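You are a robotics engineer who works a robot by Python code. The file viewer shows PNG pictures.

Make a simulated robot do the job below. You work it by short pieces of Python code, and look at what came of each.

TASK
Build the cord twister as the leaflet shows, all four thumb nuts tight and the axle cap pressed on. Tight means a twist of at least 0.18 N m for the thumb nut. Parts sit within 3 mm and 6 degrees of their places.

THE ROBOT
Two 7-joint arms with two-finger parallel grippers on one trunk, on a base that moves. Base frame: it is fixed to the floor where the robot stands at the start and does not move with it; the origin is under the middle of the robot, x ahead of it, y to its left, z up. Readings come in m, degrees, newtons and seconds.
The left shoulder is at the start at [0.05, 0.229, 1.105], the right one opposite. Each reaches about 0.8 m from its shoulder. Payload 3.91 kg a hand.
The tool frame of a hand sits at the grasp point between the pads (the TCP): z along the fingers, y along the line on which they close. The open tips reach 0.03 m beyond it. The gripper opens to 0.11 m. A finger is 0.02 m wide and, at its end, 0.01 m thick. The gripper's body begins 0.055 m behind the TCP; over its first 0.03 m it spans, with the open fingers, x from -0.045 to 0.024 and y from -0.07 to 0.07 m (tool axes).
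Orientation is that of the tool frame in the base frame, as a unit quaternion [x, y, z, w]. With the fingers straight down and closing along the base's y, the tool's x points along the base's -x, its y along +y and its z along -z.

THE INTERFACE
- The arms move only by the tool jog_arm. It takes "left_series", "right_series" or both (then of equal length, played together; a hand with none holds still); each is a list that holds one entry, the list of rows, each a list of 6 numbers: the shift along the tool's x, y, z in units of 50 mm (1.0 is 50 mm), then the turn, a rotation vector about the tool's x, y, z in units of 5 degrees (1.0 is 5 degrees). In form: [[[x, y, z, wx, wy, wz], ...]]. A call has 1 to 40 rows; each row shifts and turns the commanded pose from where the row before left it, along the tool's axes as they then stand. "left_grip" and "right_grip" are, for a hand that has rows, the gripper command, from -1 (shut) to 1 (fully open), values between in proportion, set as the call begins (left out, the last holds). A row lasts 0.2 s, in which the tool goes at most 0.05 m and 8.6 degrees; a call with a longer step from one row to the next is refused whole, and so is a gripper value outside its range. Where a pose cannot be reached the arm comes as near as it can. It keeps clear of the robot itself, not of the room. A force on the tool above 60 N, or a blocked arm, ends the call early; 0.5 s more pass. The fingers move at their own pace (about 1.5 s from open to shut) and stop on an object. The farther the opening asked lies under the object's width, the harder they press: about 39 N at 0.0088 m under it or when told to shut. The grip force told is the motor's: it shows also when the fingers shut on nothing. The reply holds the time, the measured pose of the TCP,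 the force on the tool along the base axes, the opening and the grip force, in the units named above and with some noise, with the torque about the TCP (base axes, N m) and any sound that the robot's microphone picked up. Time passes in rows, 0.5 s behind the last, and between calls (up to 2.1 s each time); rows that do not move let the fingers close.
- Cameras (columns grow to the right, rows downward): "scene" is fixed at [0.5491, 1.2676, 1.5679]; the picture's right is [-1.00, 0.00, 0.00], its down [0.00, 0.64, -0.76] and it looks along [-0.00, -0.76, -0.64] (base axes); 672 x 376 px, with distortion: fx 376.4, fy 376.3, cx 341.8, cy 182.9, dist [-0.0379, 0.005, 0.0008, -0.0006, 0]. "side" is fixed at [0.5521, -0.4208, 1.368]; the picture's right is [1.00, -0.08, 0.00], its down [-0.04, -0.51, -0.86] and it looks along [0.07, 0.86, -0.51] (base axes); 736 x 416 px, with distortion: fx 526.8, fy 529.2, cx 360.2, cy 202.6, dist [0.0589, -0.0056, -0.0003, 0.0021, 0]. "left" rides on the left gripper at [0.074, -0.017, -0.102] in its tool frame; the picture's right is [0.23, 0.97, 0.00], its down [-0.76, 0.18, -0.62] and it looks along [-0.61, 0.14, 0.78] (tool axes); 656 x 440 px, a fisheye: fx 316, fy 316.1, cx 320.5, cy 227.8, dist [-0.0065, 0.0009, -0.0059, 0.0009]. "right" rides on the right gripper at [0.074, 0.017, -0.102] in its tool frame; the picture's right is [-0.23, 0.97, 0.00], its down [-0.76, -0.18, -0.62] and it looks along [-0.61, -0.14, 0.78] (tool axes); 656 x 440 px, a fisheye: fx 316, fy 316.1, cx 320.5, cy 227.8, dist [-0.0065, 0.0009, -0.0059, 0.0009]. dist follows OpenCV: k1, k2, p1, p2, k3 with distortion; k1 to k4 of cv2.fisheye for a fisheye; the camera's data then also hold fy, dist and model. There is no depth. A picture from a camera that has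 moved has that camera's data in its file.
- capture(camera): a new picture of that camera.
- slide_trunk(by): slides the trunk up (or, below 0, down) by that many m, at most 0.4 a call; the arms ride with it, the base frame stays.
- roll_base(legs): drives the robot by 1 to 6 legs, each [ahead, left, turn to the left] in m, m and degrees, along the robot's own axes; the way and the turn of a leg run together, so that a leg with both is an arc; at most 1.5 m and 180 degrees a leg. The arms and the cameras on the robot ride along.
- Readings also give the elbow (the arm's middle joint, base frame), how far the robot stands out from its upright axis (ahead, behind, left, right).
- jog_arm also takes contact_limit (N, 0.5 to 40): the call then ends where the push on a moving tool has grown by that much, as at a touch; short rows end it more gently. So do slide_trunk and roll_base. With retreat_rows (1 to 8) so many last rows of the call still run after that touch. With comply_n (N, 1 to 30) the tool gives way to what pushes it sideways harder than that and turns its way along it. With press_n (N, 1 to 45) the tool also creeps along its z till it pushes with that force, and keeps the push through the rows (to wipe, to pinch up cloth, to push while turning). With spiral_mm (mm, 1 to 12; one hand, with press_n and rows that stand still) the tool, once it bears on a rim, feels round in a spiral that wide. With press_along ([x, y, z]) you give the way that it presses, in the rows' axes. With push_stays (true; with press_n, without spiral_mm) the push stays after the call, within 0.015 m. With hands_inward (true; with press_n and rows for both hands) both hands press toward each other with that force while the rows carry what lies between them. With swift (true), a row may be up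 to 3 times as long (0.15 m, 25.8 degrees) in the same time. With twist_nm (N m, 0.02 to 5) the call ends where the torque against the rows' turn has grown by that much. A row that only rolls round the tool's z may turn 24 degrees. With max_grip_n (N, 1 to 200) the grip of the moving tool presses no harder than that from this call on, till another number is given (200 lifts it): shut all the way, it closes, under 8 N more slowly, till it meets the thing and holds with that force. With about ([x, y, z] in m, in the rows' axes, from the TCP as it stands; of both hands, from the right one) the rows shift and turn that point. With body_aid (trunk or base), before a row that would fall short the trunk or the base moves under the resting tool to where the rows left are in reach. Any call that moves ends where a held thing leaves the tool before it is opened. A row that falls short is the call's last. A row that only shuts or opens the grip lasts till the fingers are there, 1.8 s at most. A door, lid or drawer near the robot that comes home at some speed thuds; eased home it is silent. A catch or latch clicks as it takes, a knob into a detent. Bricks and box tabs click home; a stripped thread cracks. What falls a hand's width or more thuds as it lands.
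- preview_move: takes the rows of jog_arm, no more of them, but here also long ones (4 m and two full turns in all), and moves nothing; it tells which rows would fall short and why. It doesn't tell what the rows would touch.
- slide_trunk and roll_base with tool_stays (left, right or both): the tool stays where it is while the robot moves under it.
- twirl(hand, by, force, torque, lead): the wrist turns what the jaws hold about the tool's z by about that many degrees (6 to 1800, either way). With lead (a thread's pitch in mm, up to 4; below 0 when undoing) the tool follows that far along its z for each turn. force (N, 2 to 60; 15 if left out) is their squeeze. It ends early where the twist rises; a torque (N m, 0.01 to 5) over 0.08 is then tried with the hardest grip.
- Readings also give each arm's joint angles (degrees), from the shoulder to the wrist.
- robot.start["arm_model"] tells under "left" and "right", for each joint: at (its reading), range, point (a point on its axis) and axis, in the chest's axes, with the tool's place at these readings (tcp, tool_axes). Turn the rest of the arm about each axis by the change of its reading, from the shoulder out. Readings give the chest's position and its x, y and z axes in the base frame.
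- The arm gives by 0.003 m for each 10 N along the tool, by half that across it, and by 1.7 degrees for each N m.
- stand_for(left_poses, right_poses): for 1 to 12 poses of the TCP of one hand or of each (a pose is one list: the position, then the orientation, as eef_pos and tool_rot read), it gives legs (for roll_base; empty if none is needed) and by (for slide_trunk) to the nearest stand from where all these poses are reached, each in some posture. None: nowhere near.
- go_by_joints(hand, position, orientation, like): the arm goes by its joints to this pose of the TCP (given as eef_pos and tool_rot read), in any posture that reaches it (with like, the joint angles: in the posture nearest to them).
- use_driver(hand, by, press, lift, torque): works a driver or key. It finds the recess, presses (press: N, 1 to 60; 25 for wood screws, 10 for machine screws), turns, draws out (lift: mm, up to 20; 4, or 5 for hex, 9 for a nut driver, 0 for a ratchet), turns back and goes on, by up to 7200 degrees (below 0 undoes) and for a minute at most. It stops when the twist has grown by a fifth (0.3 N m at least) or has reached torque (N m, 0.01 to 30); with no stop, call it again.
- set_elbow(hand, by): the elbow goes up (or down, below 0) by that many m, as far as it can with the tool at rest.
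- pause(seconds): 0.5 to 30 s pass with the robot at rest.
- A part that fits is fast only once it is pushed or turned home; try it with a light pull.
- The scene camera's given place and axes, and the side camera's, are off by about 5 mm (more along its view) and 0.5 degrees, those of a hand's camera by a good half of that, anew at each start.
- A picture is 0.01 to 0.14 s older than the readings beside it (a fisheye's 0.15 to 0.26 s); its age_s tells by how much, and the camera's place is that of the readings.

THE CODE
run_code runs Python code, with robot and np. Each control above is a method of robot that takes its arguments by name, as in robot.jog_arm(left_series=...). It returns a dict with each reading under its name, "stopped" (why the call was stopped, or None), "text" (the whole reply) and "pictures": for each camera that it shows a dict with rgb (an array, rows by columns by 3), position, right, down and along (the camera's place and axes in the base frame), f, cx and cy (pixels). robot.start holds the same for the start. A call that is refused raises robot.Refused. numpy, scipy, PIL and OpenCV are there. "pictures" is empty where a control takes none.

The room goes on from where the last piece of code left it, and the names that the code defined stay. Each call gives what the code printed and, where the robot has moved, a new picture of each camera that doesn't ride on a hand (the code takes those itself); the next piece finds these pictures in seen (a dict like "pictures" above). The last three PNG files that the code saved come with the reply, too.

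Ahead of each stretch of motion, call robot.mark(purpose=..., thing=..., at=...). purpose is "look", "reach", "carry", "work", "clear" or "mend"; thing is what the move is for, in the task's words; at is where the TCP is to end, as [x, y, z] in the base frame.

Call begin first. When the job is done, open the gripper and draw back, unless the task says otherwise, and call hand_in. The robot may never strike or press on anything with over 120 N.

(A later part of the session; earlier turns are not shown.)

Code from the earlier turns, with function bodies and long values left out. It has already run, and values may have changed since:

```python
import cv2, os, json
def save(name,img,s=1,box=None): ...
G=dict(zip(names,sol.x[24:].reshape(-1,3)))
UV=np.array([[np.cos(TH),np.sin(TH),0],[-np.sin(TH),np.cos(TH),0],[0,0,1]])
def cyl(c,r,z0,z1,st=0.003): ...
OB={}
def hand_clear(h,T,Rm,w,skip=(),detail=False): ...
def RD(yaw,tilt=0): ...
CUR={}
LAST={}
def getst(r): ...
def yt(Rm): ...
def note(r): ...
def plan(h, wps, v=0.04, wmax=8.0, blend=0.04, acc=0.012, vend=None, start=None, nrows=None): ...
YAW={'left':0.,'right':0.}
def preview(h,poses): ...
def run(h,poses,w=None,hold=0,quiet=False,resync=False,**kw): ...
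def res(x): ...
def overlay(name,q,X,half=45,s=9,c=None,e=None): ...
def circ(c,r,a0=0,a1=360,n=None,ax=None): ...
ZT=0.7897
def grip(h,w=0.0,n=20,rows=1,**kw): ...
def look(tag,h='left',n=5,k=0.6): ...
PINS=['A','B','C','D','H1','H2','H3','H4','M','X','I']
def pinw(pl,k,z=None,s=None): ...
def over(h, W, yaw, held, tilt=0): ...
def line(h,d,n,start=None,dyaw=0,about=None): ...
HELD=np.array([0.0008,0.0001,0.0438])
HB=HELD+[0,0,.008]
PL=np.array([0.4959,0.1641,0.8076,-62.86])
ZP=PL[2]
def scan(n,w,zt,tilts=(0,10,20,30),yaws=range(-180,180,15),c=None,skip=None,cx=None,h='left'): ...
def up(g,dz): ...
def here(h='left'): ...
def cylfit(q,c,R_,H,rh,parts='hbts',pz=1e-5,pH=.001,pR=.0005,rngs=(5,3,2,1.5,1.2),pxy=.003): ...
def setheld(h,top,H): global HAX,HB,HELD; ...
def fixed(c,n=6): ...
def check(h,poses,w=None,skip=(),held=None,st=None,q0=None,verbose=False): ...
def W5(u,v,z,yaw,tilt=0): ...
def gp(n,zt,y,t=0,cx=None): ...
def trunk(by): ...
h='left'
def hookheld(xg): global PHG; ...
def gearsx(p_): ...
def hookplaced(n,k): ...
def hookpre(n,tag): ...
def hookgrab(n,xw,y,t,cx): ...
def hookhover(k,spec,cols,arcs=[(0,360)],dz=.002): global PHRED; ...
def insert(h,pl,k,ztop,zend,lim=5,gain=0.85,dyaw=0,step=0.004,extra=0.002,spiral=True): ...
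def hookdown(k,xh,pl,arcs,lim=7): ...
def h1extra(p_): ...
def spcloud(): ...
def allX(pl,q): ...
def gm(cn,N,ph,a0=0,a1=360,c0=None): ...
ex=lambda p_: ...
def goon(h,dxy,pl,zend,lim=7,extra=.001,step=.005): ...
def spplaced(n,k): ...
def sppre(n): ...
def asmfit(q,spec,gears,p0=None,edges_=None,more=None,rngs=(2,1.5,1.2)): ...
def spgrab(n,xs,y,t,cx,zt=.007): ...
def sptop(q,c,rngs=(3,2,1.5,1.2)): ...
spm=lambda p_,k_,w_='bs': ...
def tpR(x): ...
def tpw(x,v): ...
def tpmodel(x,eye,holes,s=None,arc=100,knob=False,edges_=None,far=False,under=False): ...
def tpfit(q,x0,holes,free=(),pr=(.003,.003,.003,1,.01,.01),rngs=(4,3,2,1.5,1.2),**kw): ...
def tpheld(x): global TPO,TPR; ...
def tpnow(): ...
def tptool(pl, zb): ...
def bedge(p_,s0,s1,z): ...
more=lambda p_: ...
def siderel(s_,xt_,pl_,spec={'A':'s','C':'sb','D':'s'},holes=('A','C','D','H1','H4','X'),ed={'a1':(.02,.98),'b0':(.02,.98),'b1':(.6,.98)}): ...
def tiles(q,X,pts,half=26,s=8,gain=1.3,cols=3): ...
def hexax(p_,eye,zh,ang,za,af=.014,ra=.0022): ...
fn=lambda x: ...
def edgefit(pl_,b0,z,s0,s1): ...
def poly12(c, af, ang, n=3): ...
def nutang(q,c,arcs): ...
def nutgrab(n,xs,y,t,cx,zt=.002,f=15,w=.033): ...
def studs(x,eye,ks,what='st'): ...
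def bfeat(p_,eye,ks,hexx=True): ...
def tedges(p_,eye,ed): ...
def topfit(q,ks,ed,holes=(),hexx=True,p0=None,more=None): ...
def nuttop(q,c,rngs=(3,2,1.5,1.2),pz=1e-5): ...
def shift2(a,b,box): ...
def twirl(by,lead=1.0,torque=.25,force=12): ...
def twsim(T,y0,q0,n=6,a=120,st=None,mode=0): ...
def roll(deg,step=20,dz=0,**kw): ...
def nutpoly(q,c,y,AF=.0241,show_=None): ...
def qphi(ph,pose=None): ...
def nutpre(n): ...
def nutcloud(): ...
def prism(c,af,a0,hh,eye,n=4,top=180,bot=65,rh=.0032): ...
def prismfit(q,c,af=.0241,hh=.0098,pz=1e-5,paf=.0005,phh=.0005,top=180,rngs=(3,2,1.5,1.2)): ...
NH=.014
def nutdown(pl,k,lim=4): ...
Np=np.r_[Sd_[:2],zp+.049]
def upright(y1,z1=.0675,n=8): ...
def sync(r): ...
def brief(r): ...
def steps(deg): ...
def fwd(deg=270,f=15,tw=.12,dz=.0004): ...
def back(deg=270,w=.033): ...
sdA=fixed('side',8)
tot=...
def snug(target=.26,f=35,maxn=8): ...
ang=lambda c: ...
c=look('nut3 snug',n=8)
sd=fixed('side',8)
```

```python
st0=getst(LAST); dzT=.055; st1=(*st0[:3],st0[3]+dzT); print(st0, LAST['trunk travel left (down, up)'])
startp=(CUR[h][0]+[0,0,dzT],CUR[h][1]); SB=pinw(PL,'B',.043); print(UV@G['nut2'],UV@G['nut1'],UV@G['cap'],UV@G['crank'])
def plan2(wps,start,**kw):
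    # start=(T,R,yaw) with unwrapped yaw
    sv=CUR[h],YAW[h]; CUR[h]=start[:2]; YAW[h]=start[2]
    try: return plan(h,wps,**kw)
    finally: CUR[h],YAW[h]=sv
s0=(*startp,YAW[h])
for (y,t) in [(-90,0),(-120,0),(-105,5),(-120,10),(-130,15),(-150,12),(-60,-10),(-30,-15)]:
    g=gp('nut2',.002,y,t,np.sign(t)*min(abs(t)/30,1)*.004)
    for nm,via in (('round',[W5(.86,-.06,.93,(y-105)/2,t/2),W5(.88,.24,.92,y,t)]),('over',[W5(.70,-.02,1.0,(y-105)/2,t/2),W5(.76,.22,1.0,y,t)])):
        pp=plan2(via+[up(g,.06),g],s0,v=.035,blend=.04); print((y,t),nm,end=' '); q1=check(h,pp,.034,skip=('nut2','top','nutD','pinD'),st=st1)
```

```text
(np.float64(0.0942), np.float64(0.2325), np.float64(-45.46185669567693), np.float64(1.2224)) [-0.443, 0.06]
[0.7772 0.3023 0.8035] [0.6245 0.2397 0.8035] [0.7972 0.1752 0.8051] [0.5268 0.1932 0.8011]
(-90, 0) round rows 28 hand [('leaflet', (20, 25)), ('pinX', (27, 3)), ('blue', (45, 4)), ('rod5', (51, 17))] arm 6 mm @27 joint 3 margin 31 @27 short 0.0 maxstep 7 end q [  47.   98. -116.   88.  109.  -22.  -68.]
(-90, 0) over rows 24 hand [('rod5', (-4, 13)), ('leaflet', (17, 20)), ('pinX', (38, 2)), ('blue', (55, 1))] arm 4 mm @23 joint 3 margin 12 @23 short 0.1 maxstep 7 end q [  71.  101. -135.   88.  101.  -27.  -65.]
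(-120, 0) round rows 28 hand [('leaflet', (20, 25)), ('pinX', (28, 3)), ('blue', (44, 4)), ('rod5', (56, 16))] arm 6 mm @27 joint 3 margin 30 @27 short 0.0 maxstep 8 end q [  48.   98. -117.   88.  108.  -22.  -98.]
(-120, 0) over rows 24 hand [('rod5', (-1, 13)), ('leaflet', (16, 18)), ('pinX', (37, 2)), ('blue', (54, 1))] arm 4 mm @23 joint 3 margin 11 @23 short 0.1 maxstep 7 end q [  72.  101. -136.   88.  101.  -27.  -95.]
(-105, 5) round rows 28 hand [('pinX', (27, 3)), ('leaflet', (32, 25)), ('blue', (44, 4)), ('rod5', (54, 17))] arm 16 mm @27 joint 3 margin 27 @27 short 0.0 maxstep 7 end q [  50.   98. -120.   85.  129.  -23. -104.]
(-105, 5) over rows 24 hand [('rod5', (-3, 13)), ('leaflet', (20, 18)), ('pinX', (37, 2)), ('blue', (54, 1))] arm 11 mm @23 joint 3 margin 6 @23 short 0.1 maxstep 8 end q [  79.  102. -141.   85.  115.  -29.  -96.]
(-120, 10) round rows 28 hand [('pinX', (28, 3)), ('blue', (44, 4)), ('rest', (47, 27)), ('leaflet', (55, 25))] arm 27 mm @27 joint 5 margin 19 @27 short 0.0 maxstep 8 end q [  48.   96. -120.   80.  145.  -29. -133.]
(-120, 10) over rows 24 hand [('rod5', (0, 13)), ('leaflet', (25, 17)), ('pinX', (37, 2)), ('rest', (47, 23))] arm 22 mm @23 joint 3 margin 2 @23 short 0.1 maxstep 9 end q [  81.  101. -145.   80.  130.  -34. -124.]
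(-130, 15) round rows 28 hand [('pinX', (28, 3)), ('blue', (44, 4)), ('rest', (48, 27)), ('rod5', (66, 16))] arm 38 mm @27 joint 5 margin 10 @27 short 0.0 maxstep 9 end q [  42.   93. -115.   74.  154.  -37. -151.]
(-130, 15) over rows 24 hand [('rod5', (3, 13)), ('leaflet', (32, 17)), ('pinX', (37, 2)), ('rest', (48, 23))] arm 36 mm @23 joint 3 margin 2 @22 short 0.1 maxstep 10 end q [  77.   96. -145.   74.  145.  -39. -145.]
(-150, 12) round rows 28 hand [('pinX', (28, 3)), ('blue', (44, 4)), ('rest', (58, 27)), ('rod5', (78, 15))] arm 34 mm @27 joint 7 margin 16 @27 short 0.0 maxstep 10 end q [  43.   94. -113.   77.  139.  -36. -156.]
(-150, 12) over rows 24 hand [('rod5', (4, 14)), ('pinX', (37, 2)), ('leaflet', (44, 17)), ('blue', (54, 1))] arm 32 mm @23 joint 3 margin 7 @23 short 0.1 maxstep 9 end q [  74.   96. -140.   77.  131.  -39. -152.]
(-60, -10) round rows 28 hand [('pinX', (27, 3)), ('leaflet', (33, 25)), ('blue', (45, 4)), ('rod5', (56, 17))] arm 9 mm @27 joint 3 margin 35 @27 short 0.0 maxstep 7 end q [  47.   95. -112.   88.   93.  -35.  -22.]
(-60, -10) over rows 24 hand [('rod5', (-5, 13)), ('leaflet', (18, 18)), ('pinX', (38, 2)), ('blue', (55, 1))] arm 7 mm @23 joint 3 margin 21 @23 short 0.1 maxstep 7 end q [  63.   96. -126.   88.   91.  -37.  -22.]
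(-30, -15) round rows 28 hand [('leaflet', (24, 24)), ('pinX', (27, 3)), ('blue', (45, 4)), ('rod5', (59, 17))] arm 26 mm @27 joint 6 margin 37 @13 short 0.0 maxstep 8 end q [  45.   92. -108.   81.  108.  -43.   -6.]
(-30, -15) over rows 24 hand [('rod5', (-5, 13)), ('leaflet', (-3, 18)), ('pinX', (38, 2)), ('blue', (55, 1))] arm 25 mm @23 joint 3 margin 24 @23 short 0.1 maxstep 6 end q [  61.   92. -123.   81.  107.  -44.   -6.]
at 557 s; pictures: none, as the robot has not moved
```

```python
for (y,t) in [(-135,12),(-30,-20),(-15,-20),(0,-20),(0,-15),(15,-20),(15,-15),(30,-15)]:
    g=gp('nut2',.002,y,t,np.sign(t)*min(abs(t)/30,1)*.004)
    via=[W5(.86,-.06,.925,(y-105)/2,t/2),W5(.88,.24,.90,y,t)]
    pp=plan2(via+[up(g,.045),g],s0,v=.035,blend=.04); print((y,t),end=' '); q1=check(h,pp,.034,skip=('nut2','top','nutD','pinD'),st=st1)
    hb=RD(y,t).T@(np.r_[G['nut2'][:2],ZT]-g[:3])
    for yB in (-90,-30):
        e=over(h,SB+[0,0,.008],yB,hb,t)
        p2=plan2([up(g,.045),W5(.88,.24,.90,y,t),W5(.87,.0,.92,(y+yB)/2,t),W5(.66,-.01,.92,yB,t),up(e,.015),e],pp[-1],v=.035,blend=.04); print('     B',yB,end=' '); check(h,p2,.025,skip=('nut2','top','pinB'),st=st1,q0=q1)
```

```text
(-135, 12) rows 27 hand [('pinX', (28, 3)), ('blue', (45, 4)), ('rest', (51, 26)), ('rod5', (68, 16))] arm 33 mm @26 joint 5 margin 18 @26 short 0.0 maxstep 9 end q [  39.   94. -111.   77.  146.  -34. -148.]
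     B -90 rows 23 hand [('rod5', (8, 16)), ('g3', (30, 21)), ('rest', (56, 0)), ('tray', (77, 4))] arm 36 mm @0 joint 4 margin 17 @21 short 0.0 maxstep 12 end q [ 51.  83. -95. 126.  54. -48.  10.]
     B -30 rows 24 hand [('rod5', (2, 14)), ('g3', (20, 23)), ('rest', (56, 0)), ('rod1', (65, 19))] arm 36 mm @0 joint 4 margin 12 @22 short 0.0 maxstep 18 end q [ 50.  78. -95. 131.  38. -62.  84.]
(-30, -20) rows 27 hand [('pinX', (27, 3)), ('leaflet', (36, 24)), ('blue', (46, 4)), ('rest', (56, 22))] arm 31 mm @26 joint 6 margin 35 @13 short 0.0 maxstep 9 end q [  42.   89. -104.   77.  108.  -50.   -6.]
     B -90 rows 23 hand [('g3', (29, 22)), ('leaflet', (37, 1)), ('rest', (54, 3)), ('tray', (62, 5))] arm 34 mm @0 joint 6 margin 27 @19 short 0.0 maxstep 12 end q [ 61.  61. -98. 116.  67. -87.  15.]
     B -30 rows 23 hand [('g3', (20, 22)), ('leaflet', (37, 1)), ('rest', (53, 3)), ('tray', (62, 5))] arm 34 mm @0 joint 6 margin 26 @12 short 0.0 maxstep 14 end q [ 59.  69. -94. 109.  85. -75.  55.]
(-15, -20) rows 27 hand [('pinX', (27, 3)), ('leaflet', (34, 24)), ('blue', (46, 4)), ('rod5', (56, 16))] arm 36 mm @26 joint 6 margin 34 @13 short 0.0 maxstep 9 end q [  39.   89. -102.   73.  118.  -51.   -1.]
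     B -90 rows 23 hand [('g3', (29, 22)), ('leaflet', (34, 1)), ('rest', (54, 3)), ('tray', (60, 5))] arm 39 mm @0 joint 6 margin 27 @19 short 0.0 maxstep 13 end q [ 61.  61. -98. 116.  67. -87.  15.]
     B -30 rows 23 hand [('g3', (20, 22)), ('leaflet', (34, 1)), ('rest', (54, 3)), ('tray', (60, 5))] arm 39 mm @0 joint 6 margin 26 @12 short 0.0 maxstep 15 end q [ 59.  69. -93. 109.  85. -75.  55.]
(0, -20) rows 27 hand [('pinX', (27, 3)), ('blue', (46, 4)), ('rod5', (50, 16)), ('rest', (56, 22))] arm 39 mm @26 joint 6 margin 33 @13 short 0.0 maxstep 10 end q [  35.   89. -101.   70.  128.  -51.    4.]
     B -90 rows 23 hand [('g3', (29, 22)), ('rest', (54, 3)), ('tray', (60, 5)), ('rod5', (62, 8))] arm 43 mm @0 joint 6 margin 27 @11 short 0.0 maxstep 14 end q [ 61.  61. -98. 116.  67. -87.  15.]
     B -30 rows 23 hand [('g3', (20, 22)), ('rest', (55, 3)), ('rod5', (58, 8)), ('tray', (60, 5))] arm 43 mm @0 joint 6 margin 25 @11 short 0.0 maxstep 15 end q [ 59.  69. -93. 109.  85. -75.  55.]
(0, -15) rows 27 hand [('pinX', (27, 3)), ('leaflet', (27, 24)), ('rod5', (43, 16)), ('blue', (46, 4))] arm 35 mm @26 joint 6 margin 36 @12 short 0.0 maxstep 9 end q [  38.   92. -104.   75.  126.  -43.    7.]
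     B -90 rows 23 hand [('leaflet', (27, 1)), ('g3', (30, 22)), ('rod5', (53, 9)), ('rest', (60, 3))] arm 38 mm @0 joint 4 margin 25 @21 short 0.0 maxstep 12 end q [ 60.  65. -96. 118.  65. -82.  14.]
     B -30 rows 23 hand [('g3', (20, 22)), ('leaflet', (27, 1)), ('rod5', (48, 8)), ('rest', (59, 3))] arm 38 mm @0 joint 4 margin 30 @21 short 0.0 maxstep 12 end q [ 58.  71. -93. 113.  80. -72.  59.]
(15, -20) rows 27 hand [('pinX', (27, 3)), ('blue', (46, 4)), ('rod5', (48, 17)), ('rest', (57, 22))] arm 42 mm @26 joint 5 margin 26 @26 short 0.0 maxstep 10 end q [  32.   89. -100.   68.  138.  -50.    9.]
     B -90 rows 24 hand [('g3', (29, 23)), ('rest', (56, 3)), ('rod5', (58, 8)), ('tray', (61, 5))] arm 46 mm @0 joint 6 margin 26 @11 short 0.0 maxstep 13 end q [ 61.  61. -98. 116.  67. -87.  15.]
     B -30 rows 23 hand [('g3', (20, 22)), ('rest', (56, 3)), ('rod5', (60, 8)), ('tray', (61, 5))] arm 46 mm @0 joint 6 margin 26 @11 short 0.0 maxstep 16 end q [ 58.  69. -92. 109.  85. -75.  55.]
(15, -15) rows 27 hand [('pinX', (27, 3)), ('leaflet', (33, 24)), ('rod5', (40, 17)), ('blue', (46, 4))] arm 38 mm @26 joint 5 margin 29 @26 short 0.0 maxstep 9 end q [  36.   92. -104.   74.  135.  -42.   13.]
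     B -90 rows 24 hand [('g3', (30, 23)), ('leaflet', (33, 1)), ('rod5', (49, 8)), ('rest', (58, 3))] arm 41 mm @0 joint 4 margin 25 @22 short 0.0 maxstep 11 end q [ 59.  65. -96. 118.  65. -82.  14.]
     B -30 rows 23 hand [('g3', (20, 22)), ('leaflet', (33, 1)), ('rod5', (48, 8)), ('rest', (58, 3))] arm 41 mm @0 joint 4 margin 30 @21 short 0.0 maxstep 13 end q [ 58.  71. -92. 113.  80. -72.  59.]
(30, -15) rows 27 hand [('pinX', (27, 3)), ('leaflet', (34, 24)), ('rod5', (41, 17)), ('blue', (46, 4))] arm 39 mm @26 joint 5 margin 20 @26 short 0.0 maxstep 9 end q [  34.   92. -105.   73.  144.  -41.   20.]
     B -90 rows 25 hand [('g3', (30, 24)), ('leaflet', (34, 1)), ('rod5', (47, 8)), ('rest', (60, 3))] arm 42 mm @0 joint 5 margin 22 @0 short 0.0 maxstep 10 end q [ 59.  65. -96. 118.  65. -82.  14.]
     B -30 rows 23 hand [('g3', (20, 22)), ('leaflet', (34, 1)), ('rod5', (51, 7)), ('rest', (58, 3))] arm 42 mm @0 joint 5 margin 22 @0 short 0.0 maxstep 13 end q [ 57.  71. -92. 113.  79. -72.  59.]
at 557 s; pictures: none, as the robot has not moved
```

```python
robot.mark(purpose='clear',thing='thumb nut',at=[float(v) for v in CUR[h][0]+[0,0,.055]])
r=grip(h,.034,None,2)
r=trunk(.055); YAW[h]=yt(CUR[h][1])[0]
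y,t=5,-18; g=gp('nut2',.002,y,t,-.0024)
pp=plan(h,[W5(.86,-.06,.93,-55,t/2),W5(.88,.24,.90,y,t),up(g,.05),up(g,.028)],v=.035,blend=.04)
q1=check(h,pp,.034,skip=('nut2','top','nutD','pinD')); preview(h,pp)
```

```text
t557.7 l [0.5125 0.0039 0.8725] ytr [-105.8    0.     0. ] err [ 0.2 -0.   0.2] F [0.5, 0.6, 0.8] M [-0.02, 0.01, 0.01] w 0.0339 0.1 q [69.5, 34.4, -91.4, 94.1, 71.9, -78.4, 1.4] phi 93.0 stop: None
   >> left joints allow a turn about the tool's z of: [170.0, -200.0]
   >> stops so far: 1
t559.0 l [0.5126 0.004  0.9271] ytr [-105.8    0.     0. ] err [0. 0. 0.] F [-0.2, 0.4, 1.0] M [-0.03, 0.01, 0.02] w 0.0339 0.0 q [70.0, 34.4, -92.2, 94.1, 72.3, -78.0, 1.6] phi 93.0 stop: None
   >> stops so far: 1
(np.float64(0.0944), np.float64(0.232), np.float64(-45.46185669567693), np.float64(1.2776))
rows 26 hand [('pinX', (28, 3)), ('leaflet', (30, 24)), ('blue', (48, 4)), ('rod5', (49, 16))] arm 51 mm @25 joint 6 margin 34 @12 short 0.0 maxstep 9 end q [  39.   95. -102.   76.  127.  -50.   10.]
preview: every row is in reach
at 559 s; pictures: scene, side
```

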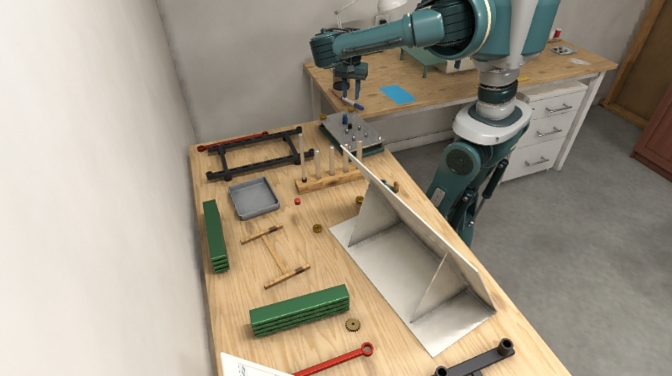

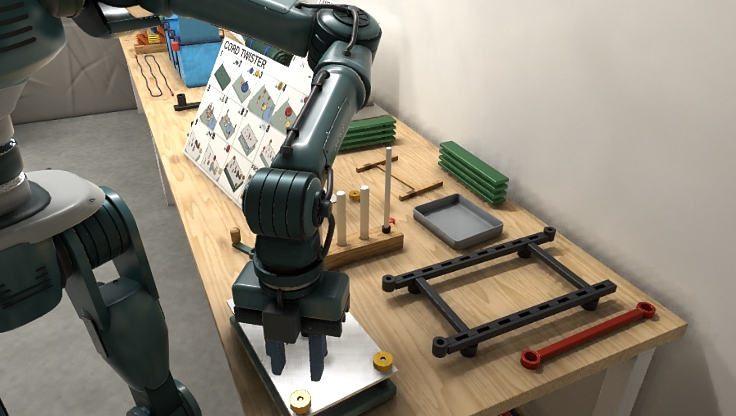

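```python
robot.mark(purpose='reach',thing='thumb nut',at=[float(v) for v in g[:3]])
r=run(h,pp,hold=2)
a=look('pre nut2',n=10); q=a['q']
xs=cylfit(q,np.r_[G['nut2'][:2],ZT+NH],.0124,.0098,.0032,parts='ht',pz=1e-5,pR=.0003,rngs=(8,5,3,2,1.5)); xs=prismfit(q,xs[:3]); print((xs[:3]-G['nut2'])*1000)
overlay('a.png',q,prismfit.X,half=(90,75),s=6); save('b.png',cv2.resize(q['rgb'],None,fx=1.6,fy=1.6,interpolation=cv2.INTER_CUBIC))
```

```text
t564.6 l [0.6199 0.5668 0.8518] ytr [  5.  -17.8   0.1] err [-0.4  1.2  0.5] F [-0.1, -0.4, 0.2] M [-0.02, -0.03, 0.0] w 0.0339 0.1 q [37.8, 95.1, -100.8, 76.2, 126.9, -49.9, 9.3] phi 31.0 stop: None
   >> left joints allow a turn about the tool's z of: [180.0, -160.0]
   >> stops so far: 1
cyl [0.6142 0.5638 0.8037] R,H,rh [11.88  9.8   3.54] rms 0.14 46
prism [0.6141 0.5638 0.8037] [23.5   9.53  3.54] a0 20.0 rms 0.294
[ 0.8285 -1.1555  0.1999]
at 565 s; pictures: scene, side, a.png, b.png
```

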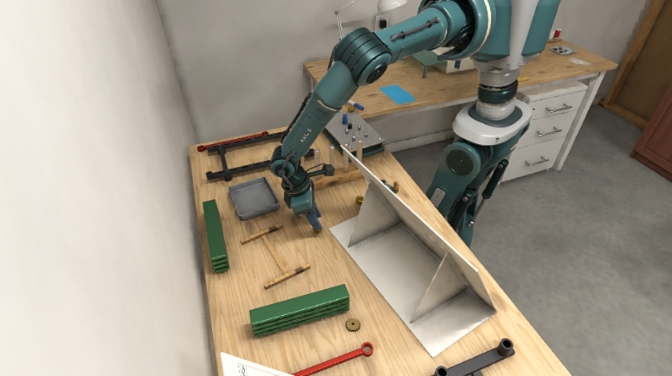

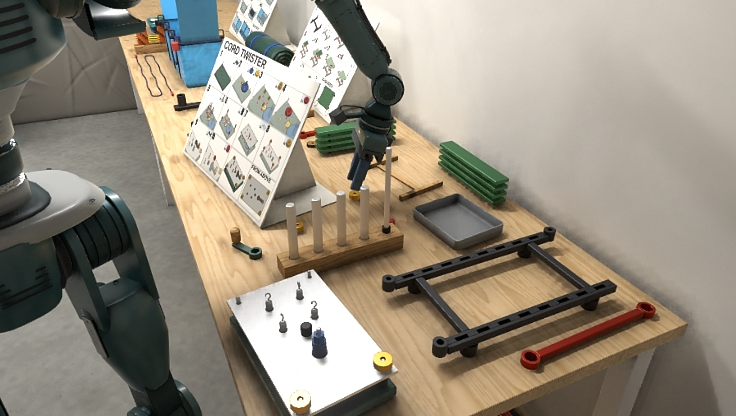

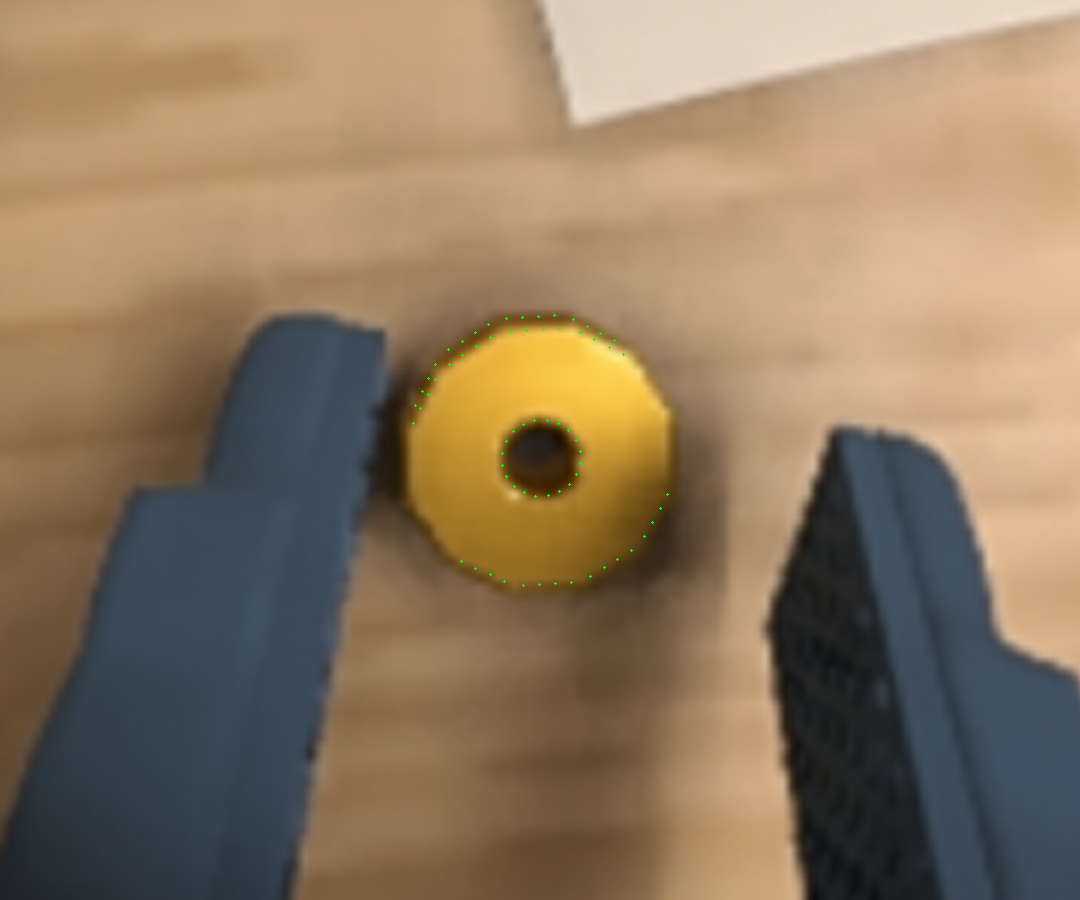

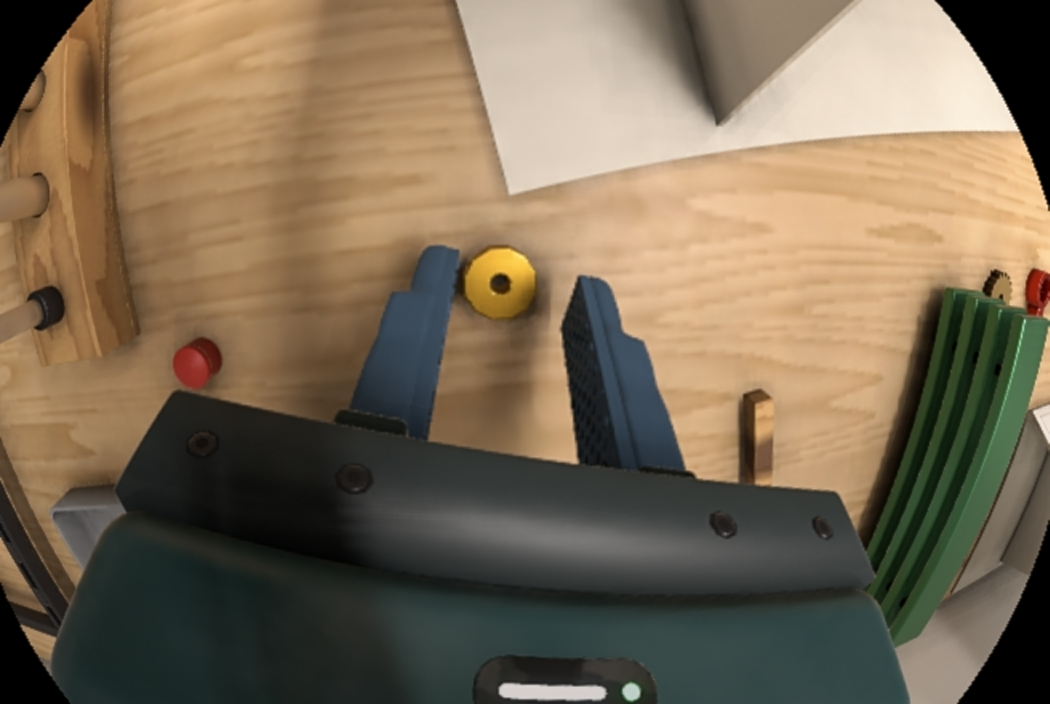

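```python
Acap=a
G['nut2']=np.r_[xs[:2],ZT+NH]; g=gp('nut2',.002,y,t,-.0024)
r=run(h,plan(h,[g],v=.012,acc=.005),w=.034,contact_limit=4)
if not r['stopped']: grip(h,0,15,4)
b=look('grip nut2',n=10); q=b['q']
xs=prismfit(q,G['nut2']); setheld(h,xs,NH); print(HELD*1000,HB*1000); del OB['nut2']
overlay('a.png',q,prismfit.X,half=(60,55),s=8)
NC=nutcloud(); h0=here(); t2=h0[4]; yB=-30
e=over(h,SB+[0,0,.008],yB,HB,t2)
pp=plan(h,[up(h0,.045),W5(.88,.24,.90,y,t2),W5(.87,.0,.92,(y+yB)/2,t2),W5(.66,-.01,.92,yB,t2),up(e,.015),e],v=.035,blend=.04,vend=.006); check(h,pp,.025,skip=('top','pinB'),held=NC); preview(h,pp)
```

```text
t566.3 l [0.6202 0.5638 0.8221] ytr [  5.  -18.1  -0.1] err [-0.9 -0.7 -1.2] F [0.2, 0.3, -0.4] M [0.01, -0.01, 0.0] w 0.0339 0.1 q [36.0, 89.8, -102.5, 71.2, 130.6, -47.4, 6.8] phi 29.000000000000004 stop: None
   >> left joints allow a turn about the tool's z of: [180.0, -160.0]
   >> stops so far: 1
t567.9 l [0.6202 0.5637 0.8221] ytr [  5.  -18.1  -0.1] err [-0.9 -0.8 -1.2] F [-0.7, -0.1, -0.1] M [0.05, 0.01, -0.02] w 0.0249 15.2 q [36.0, 89.8, -102.5, 71.2, 130.6, -47.4, 6.9] phi 29.000000000000004 stop: None
   >> left joints allow a turn about the tool's z of: [180.0, -160.0]
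   >> stops so far: 1
prism [0.6143 0.5639 0.8037] [23.85 10.37  3.64] a0 20.0 rms 0.319
[ 0.1266  0.247  19.6115] [-4.1978  0.2487 32.9269]
rows 24 hand [('g3', (19, 23)), ('leaflet', (40, 1)), ('rod5', (54, 8)), ('rest', (55, 3))] arm 41 mm @0 joint 6 margin 28 @11 short 0.0 maxstep 14 end q [ 59.  70. -94. 111.  83. -73.  57.]
  held [67 65 59 52 58 60 56 59 61 64 67 57 57 57 57 57 57 56 63 53 39 33 31 31]
preview: every row is in reach
at 568 s; pictures: scene, side, a.png
```

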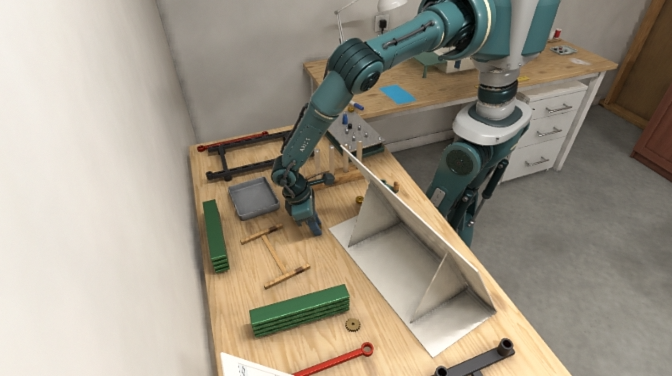

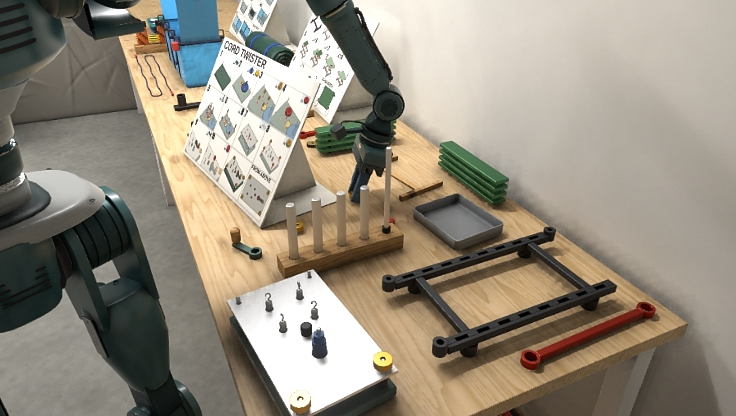

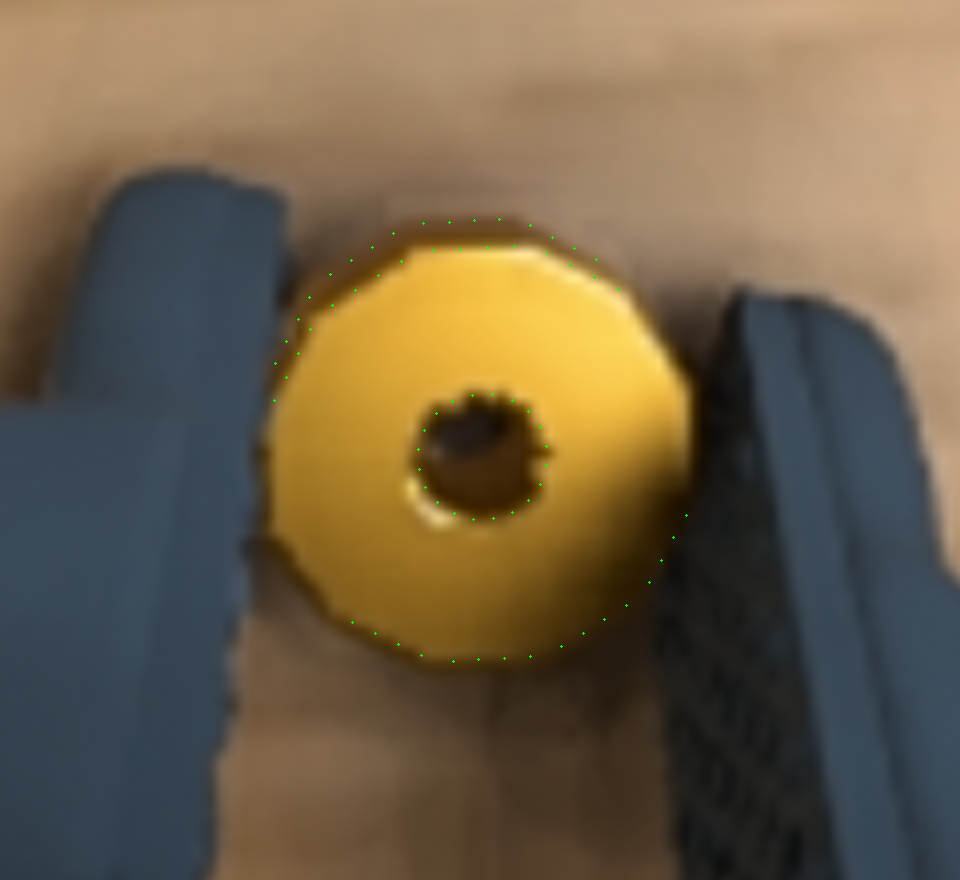

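```python
robot.mark(purpose='carry',thing='thumb nut',at=[float(v) for v in e[:3]-[0,0,.016]])
r=run(h,pp,hold=3)
c=look('nut2 over B',n=10); q=c['q']; save('a.png',cv2.resize(q['rgb'],None,fx=1.7,fy=1.7,interpolation=cv2.INTER_CUBIC))
print([k for k in PINS] if isinstance(PINS,dict) else PINS)
```

```text
t573.4 l [0.5256 0.2399 0.8913] ytr [-29.7 -18.2   0. ] err [ 0.2 -0.7  0.1] F [0.4, -0.4, -0.6] M [0.0, -0.01, -0.02] w 0.0249 14.2 q [59.2, 69.2, -94.3, 110.5, 83.3, -72.8, 56.7] phi 78.0 stop: None
   >> left joints allow a turn about the tool's z of: [220.0, -110.0]
   >> stops so far: 1
['A', 'B', 'C', 'D', 'H1', 'H2', 'H3', 'H4', 'M', 'X', 'I']
at 573 s; pictures: scene, side, a.png
```

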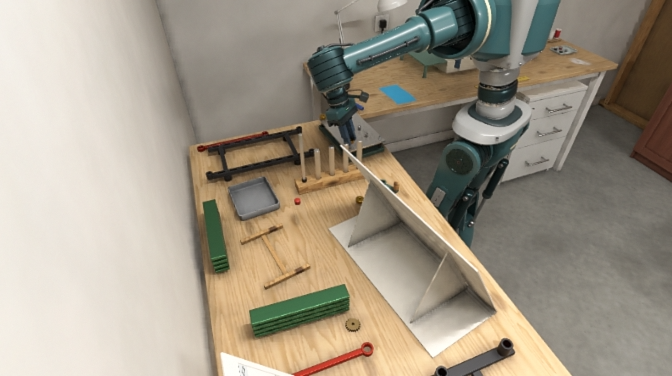

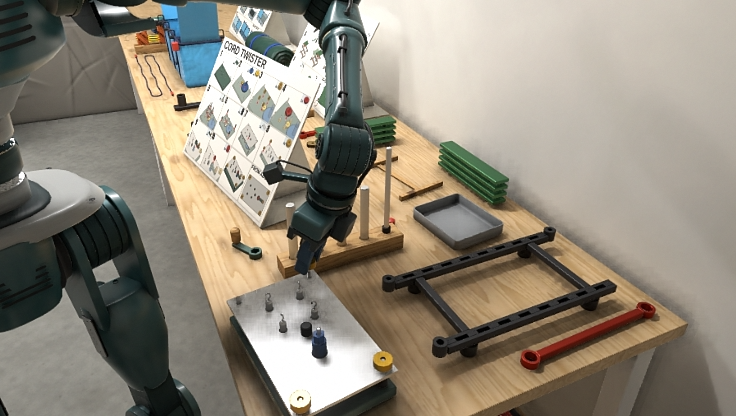

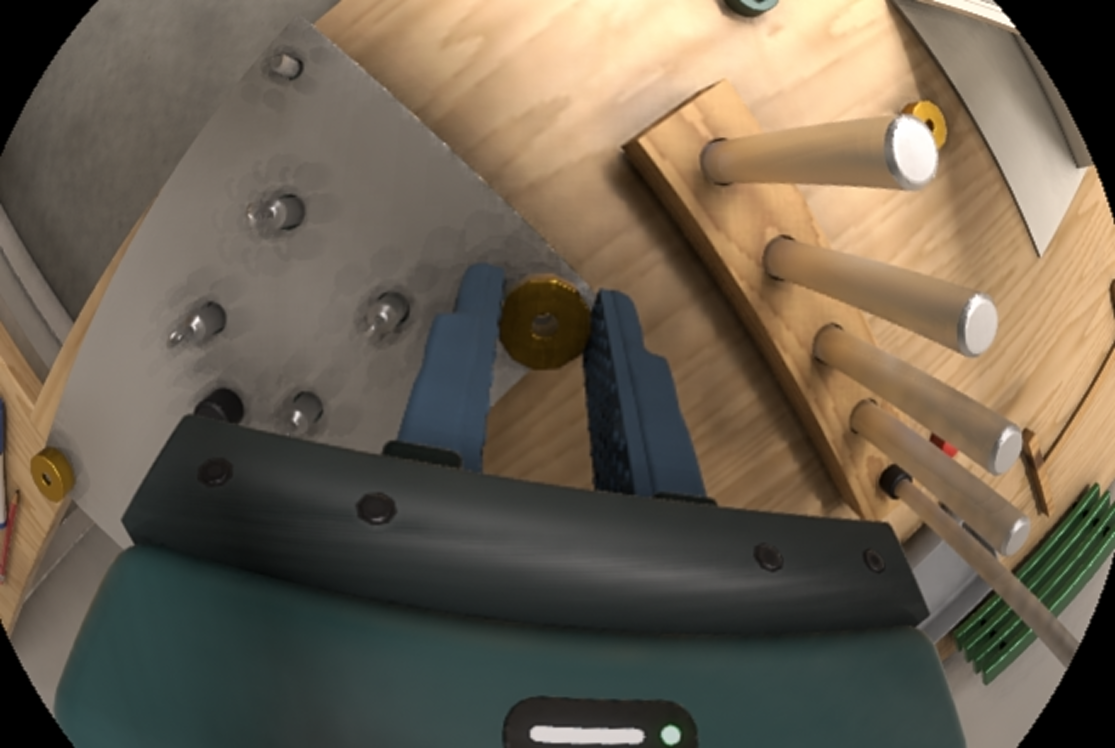

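```python
EDB={'a0':(.06,.88),'b0':(.3,.85),'b1':(.075,.11)}
nd=lambda p_:circ(pinw(p_,'D',.0447),.0031,n=12)
pl=topfit(q,['A','H1','H2','H3','H4'],EDB,hexx=False,more=nd)
xn=prismfit(q,CUR[h][0]+CUR[h][1]@HELD); print('d from held',(xn[:3]-CUR[h][0]-CUR[h][1]@HELD)*1000)
print('stud-nut',(pinw(pl,'B',.043)-xn[:3])*1000)
pl_b=topfit(q,[],EDB,hexx=False); print('stud-nut (edges only)',(pinw(pl_b,'B',.043)-xn[:3])*1000)
pl_c=topfit(q,[],EDB,hexx=False,holes=['A','H1','H2','H3','H4']); print('stud-nut (edges+holes)',(pinw(pl_c,'B',.043)-xn[:3])*1000)
overlay('a.png',q,np.r_[prismfit.X,tedges(pl,q['position'],EDB)[0],bfeat(pl,q['position'],['A','H1','H2','H3','H4'],False)[0],nd(pl)[0]],half=(180,150),s=3.6,c=(190,150));
```

```text
plate [0.4959 0.1638 0.8068] -62.78 {} sd [0.04 0.05 0.12] 0.04 rms 0.37 124
prism [0.5201 0.2429 0.8724] [24.67 10.18  3.41] a0 15.0 rms 0.311
d from held [ 0.0631 -0.3806  0.0001]
stud-nut [ -0.0457   0.7757 -22.5866]
plate [0.4941 0.1628 0.8022] -63.12 {} sd [0.07 0.07 0.22] 0.07 rms 0.2 56
stud-nut (edges only) [ -1.3894  -0.2899 -27.1874]
plate [0.4965 0.164  0.8068] -63.21 {} sd [0.04 0.05 0.11] 0.03 rms 0.1 110
stud-nut (edges+holes) [  1.1528   0.8006 -22.6161]
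at 573 s; pictures: a.png
```

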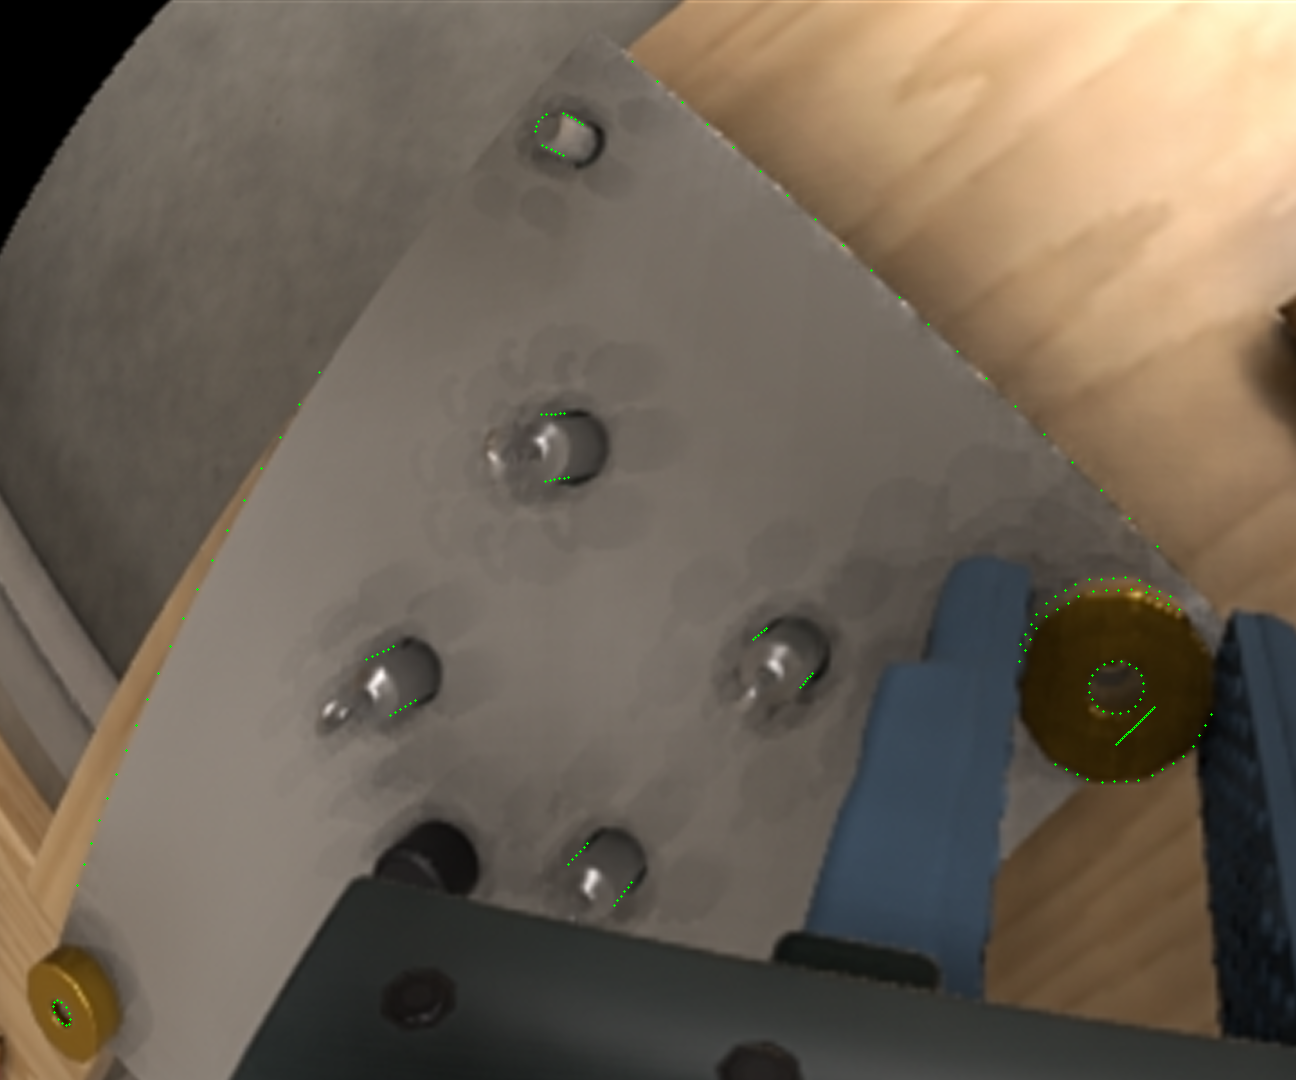

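```python
EDB={'a0':(.06,.88),'b0':(.3,.85),'b1':(.165,.215)}
pl=topfit(q,[],EDB,hexx=False,holes=['A','H1','H2','H3','H4']); print('stud-nut (edges+holes)',(pinw(pl,'B',.043)-xn[:3])*1000)
pl_=topfit(q,['A'],EDB,hexx=False,holes=['A','H1','H2','H3','H4'],more=nd); print('stud-nut (all)',(pinw(pl_,'B',.043)-xn[:3])*1000)
X=np.r_[prismfit.X,tedges(pl,q['position'],EDB)[0],circ(pinw(pl,'B',.043),.0024,n=16)[0],circ(xn[:3]-[0,0,.014],.0032,n=16)[0]]
t_=overlay(None,q,X,half=(48,48),s=11,c=(318,195)); save('a.png',np.clip(t_*1.6,0,255).astype(np.uint8))
```

```text
plate [0.4965 0.1639 0.8067] -63.21 {} sd [0.03 0.04 0.08] 0.03 rms 0.09 125
stud-nut (edges+holes) [  1.1335   0.7583 -22.7003]
plate [0.4965 0.1639 0.8067] -63.18 {} sd [0.03 0.04 0.07] 0.03 rms 0.13 152
stud-nut (all) [  1.1206   0.756  -22.6912]
at 573 s; pictures: a.png
```

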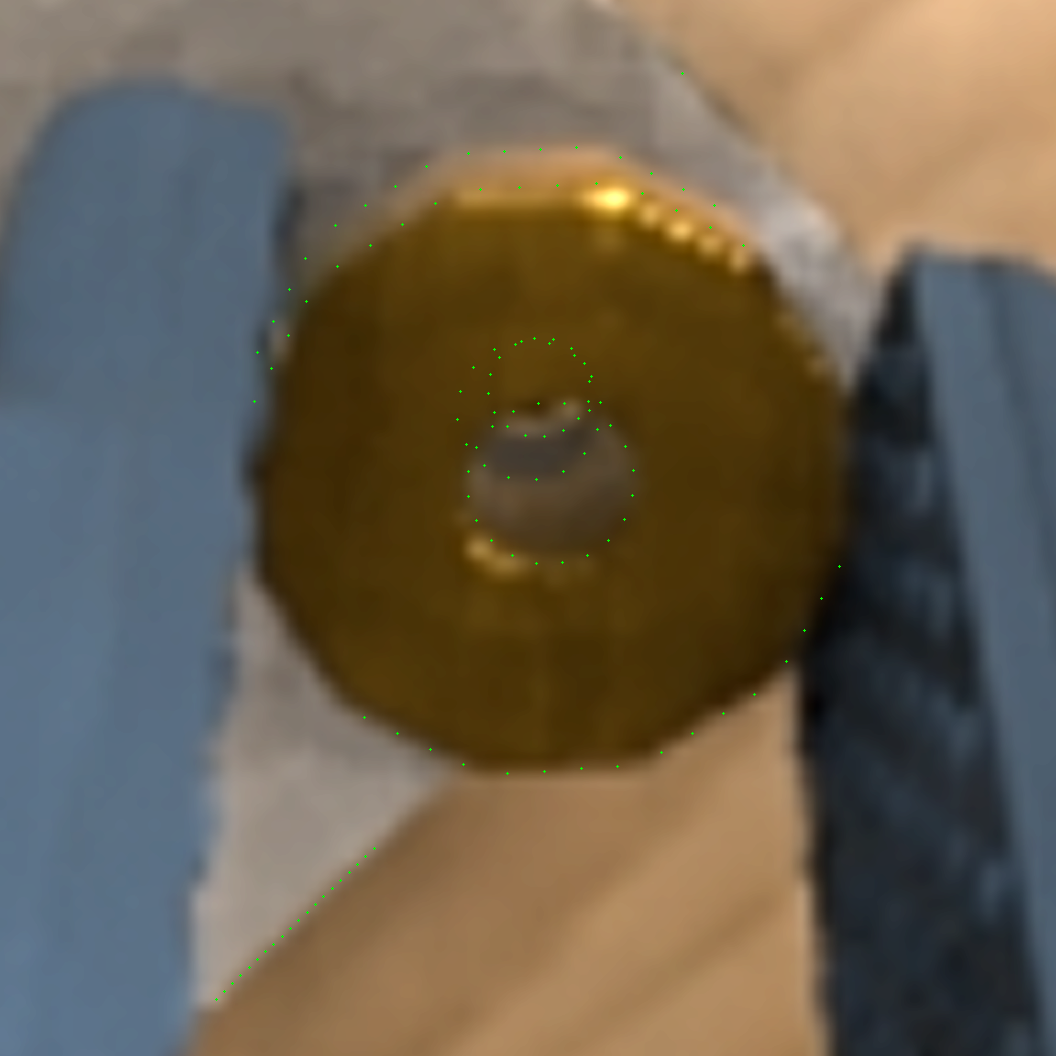

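```python
setheld(h,xn,NH); left=nutdown(pl,'B')
c=look('nut2 on B',n=10); q=c['q']
pl2=topfit(q,[],{'a0':(.06,.85),'b0':(.3,.85)},hexx=False,holes=['A','H1','H2','H3','H4'],p0=pl); xn=prismfit(q,CUR[h][0]+CUR[h][1]@HELD); print('stud-nut',(pinw(pl2,'B',.043)-xn[:3])*1000)
overlay('a.png',q,prismfit.X,half=(60,55),s=7);
```

```text
offset [ 1.13  0.76 -8.7 ]
t575.0 l [0.5263 0.2412 0.8835] ytr [-29.8 -18.   -0. ] err [-0.1  0.5 12.2] F [-0.3, 0.5, 0.2] M [0.01, -0.02, 0.01] w 0.0249 14.9 q [58.4, 68.7, -94.5, 109.1, 82.9, -71.9, 56.0] phi 77.0 stop: stopped in row 5 (left hand): the force on the tool changed by as much as was asked; the commanded pose now lies on the row's line, as far along as the tool got
   >> left joints allow a turn about the tool's z of: [220.0, -110.0]
   >> stops so far: 1
   >> stopped in row 5 (left hand): the force on the tool changed by as much as was asked; the commanded pose now lies on the row's line, as far along as the tool got
bottom at 44.2
plate [0.496  0.1645 0.8071] -63.13 {} sd [0.04 0.05 0.11] 0.03 rms 0.14 106
prism [0.5216 0.2441 0.8648] [24.65  9.98  3.41] a0 17.5 rms 0.303
stud-nut [ -0.9322   0.1212 -14.6917]
at 575 s; pictures: scene, side, a.png
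```

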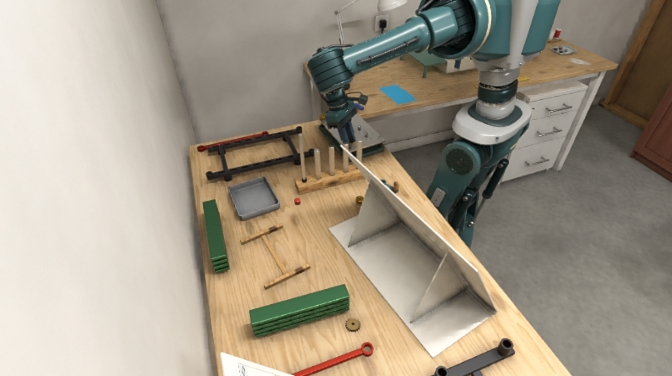

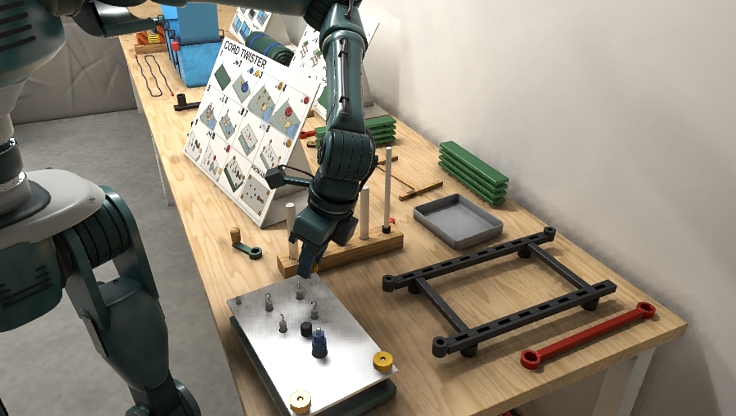

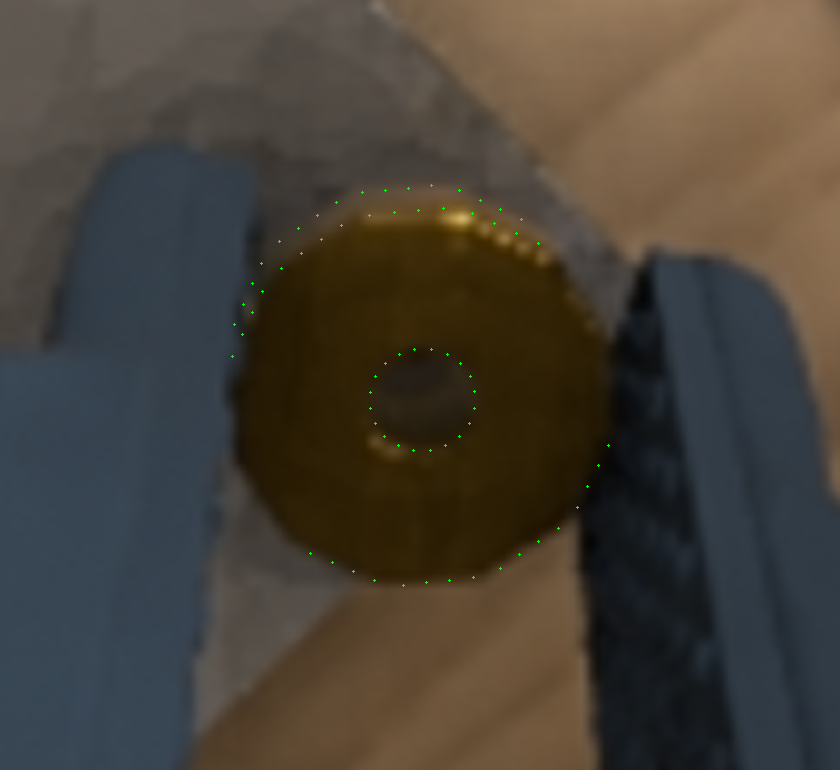

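```python
pl=pl2; setheld(h,xn,NH)
p=line(h,[-.00085,.0001,0],1); p+=line(h,[0,0,-.003],2,p[-1]); p+=line(h,[0,0,-.009],3,p[-1])
r=run(h,p,contact_limit=5); left=((CUR[h][0]+CUR[h][1]@HB)[2]-pl[2])*1000; print('bottom at %.1f'%left)
c=look('nut2 on B 2',n=10); q=c['q']
pl2=topfit(q,[],{'a0':(.06,.85),'b0':(.3,.85)},hexx=False,holes=['A','H1','H2','H3','H4'],p0=pl); xn=prismfit(q,CUR[h][0]+CUR[h][1]@HELD); print('stud-nut',(pinw(pl2,'B',.043)-xn[:3])*1000)
t_=overlay(None,q,prismfit.X,half=(60,55),s=7); save('a.png',np.clip(t_*1.6,0,255).astype(np.uint8))
```

```text
t576.8 l [0.5252 0.2404 0.876 ] ytr [-29.7 -18.1  -0.1] err [-0.7 -0.9  4.6] F [0.2, 0.0, 0.0] M [-0.04, 0.02, 0.01] w 0.0249 14.4 q [57.5, 67.9, -94.7, 108.3, 82.4, -71.0, 55.9] phi 78.0 stop: stopped in row 6 (left hand): the force on the tool changed by as much as was asked; the commanded pose now lies on the row's line, as far along as the tool got
   >> left joints allow a turn about the tool's z of: [220.0, -110.0]
   >> stops so far: 1
   >> stopped in row 6 (left hand): the force on the tool changed by as much as was asked; the commanded pose now lies on the row's line, as far along as the tool got
bottom at 36.3
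plate [0.4961 0.1636 0.8073] -63.06 {} sd [0.05 0.06 0.11] 0.03 rms 0.13 104
prism [0.52   0.2432 0.857 ] [24.64 10.29  3.26] a0 15.0 rms 0.319
stud-nut [ 0.6074  0.2321 -6.7282]
at 577 s; pictures: scene, side, a.png
```

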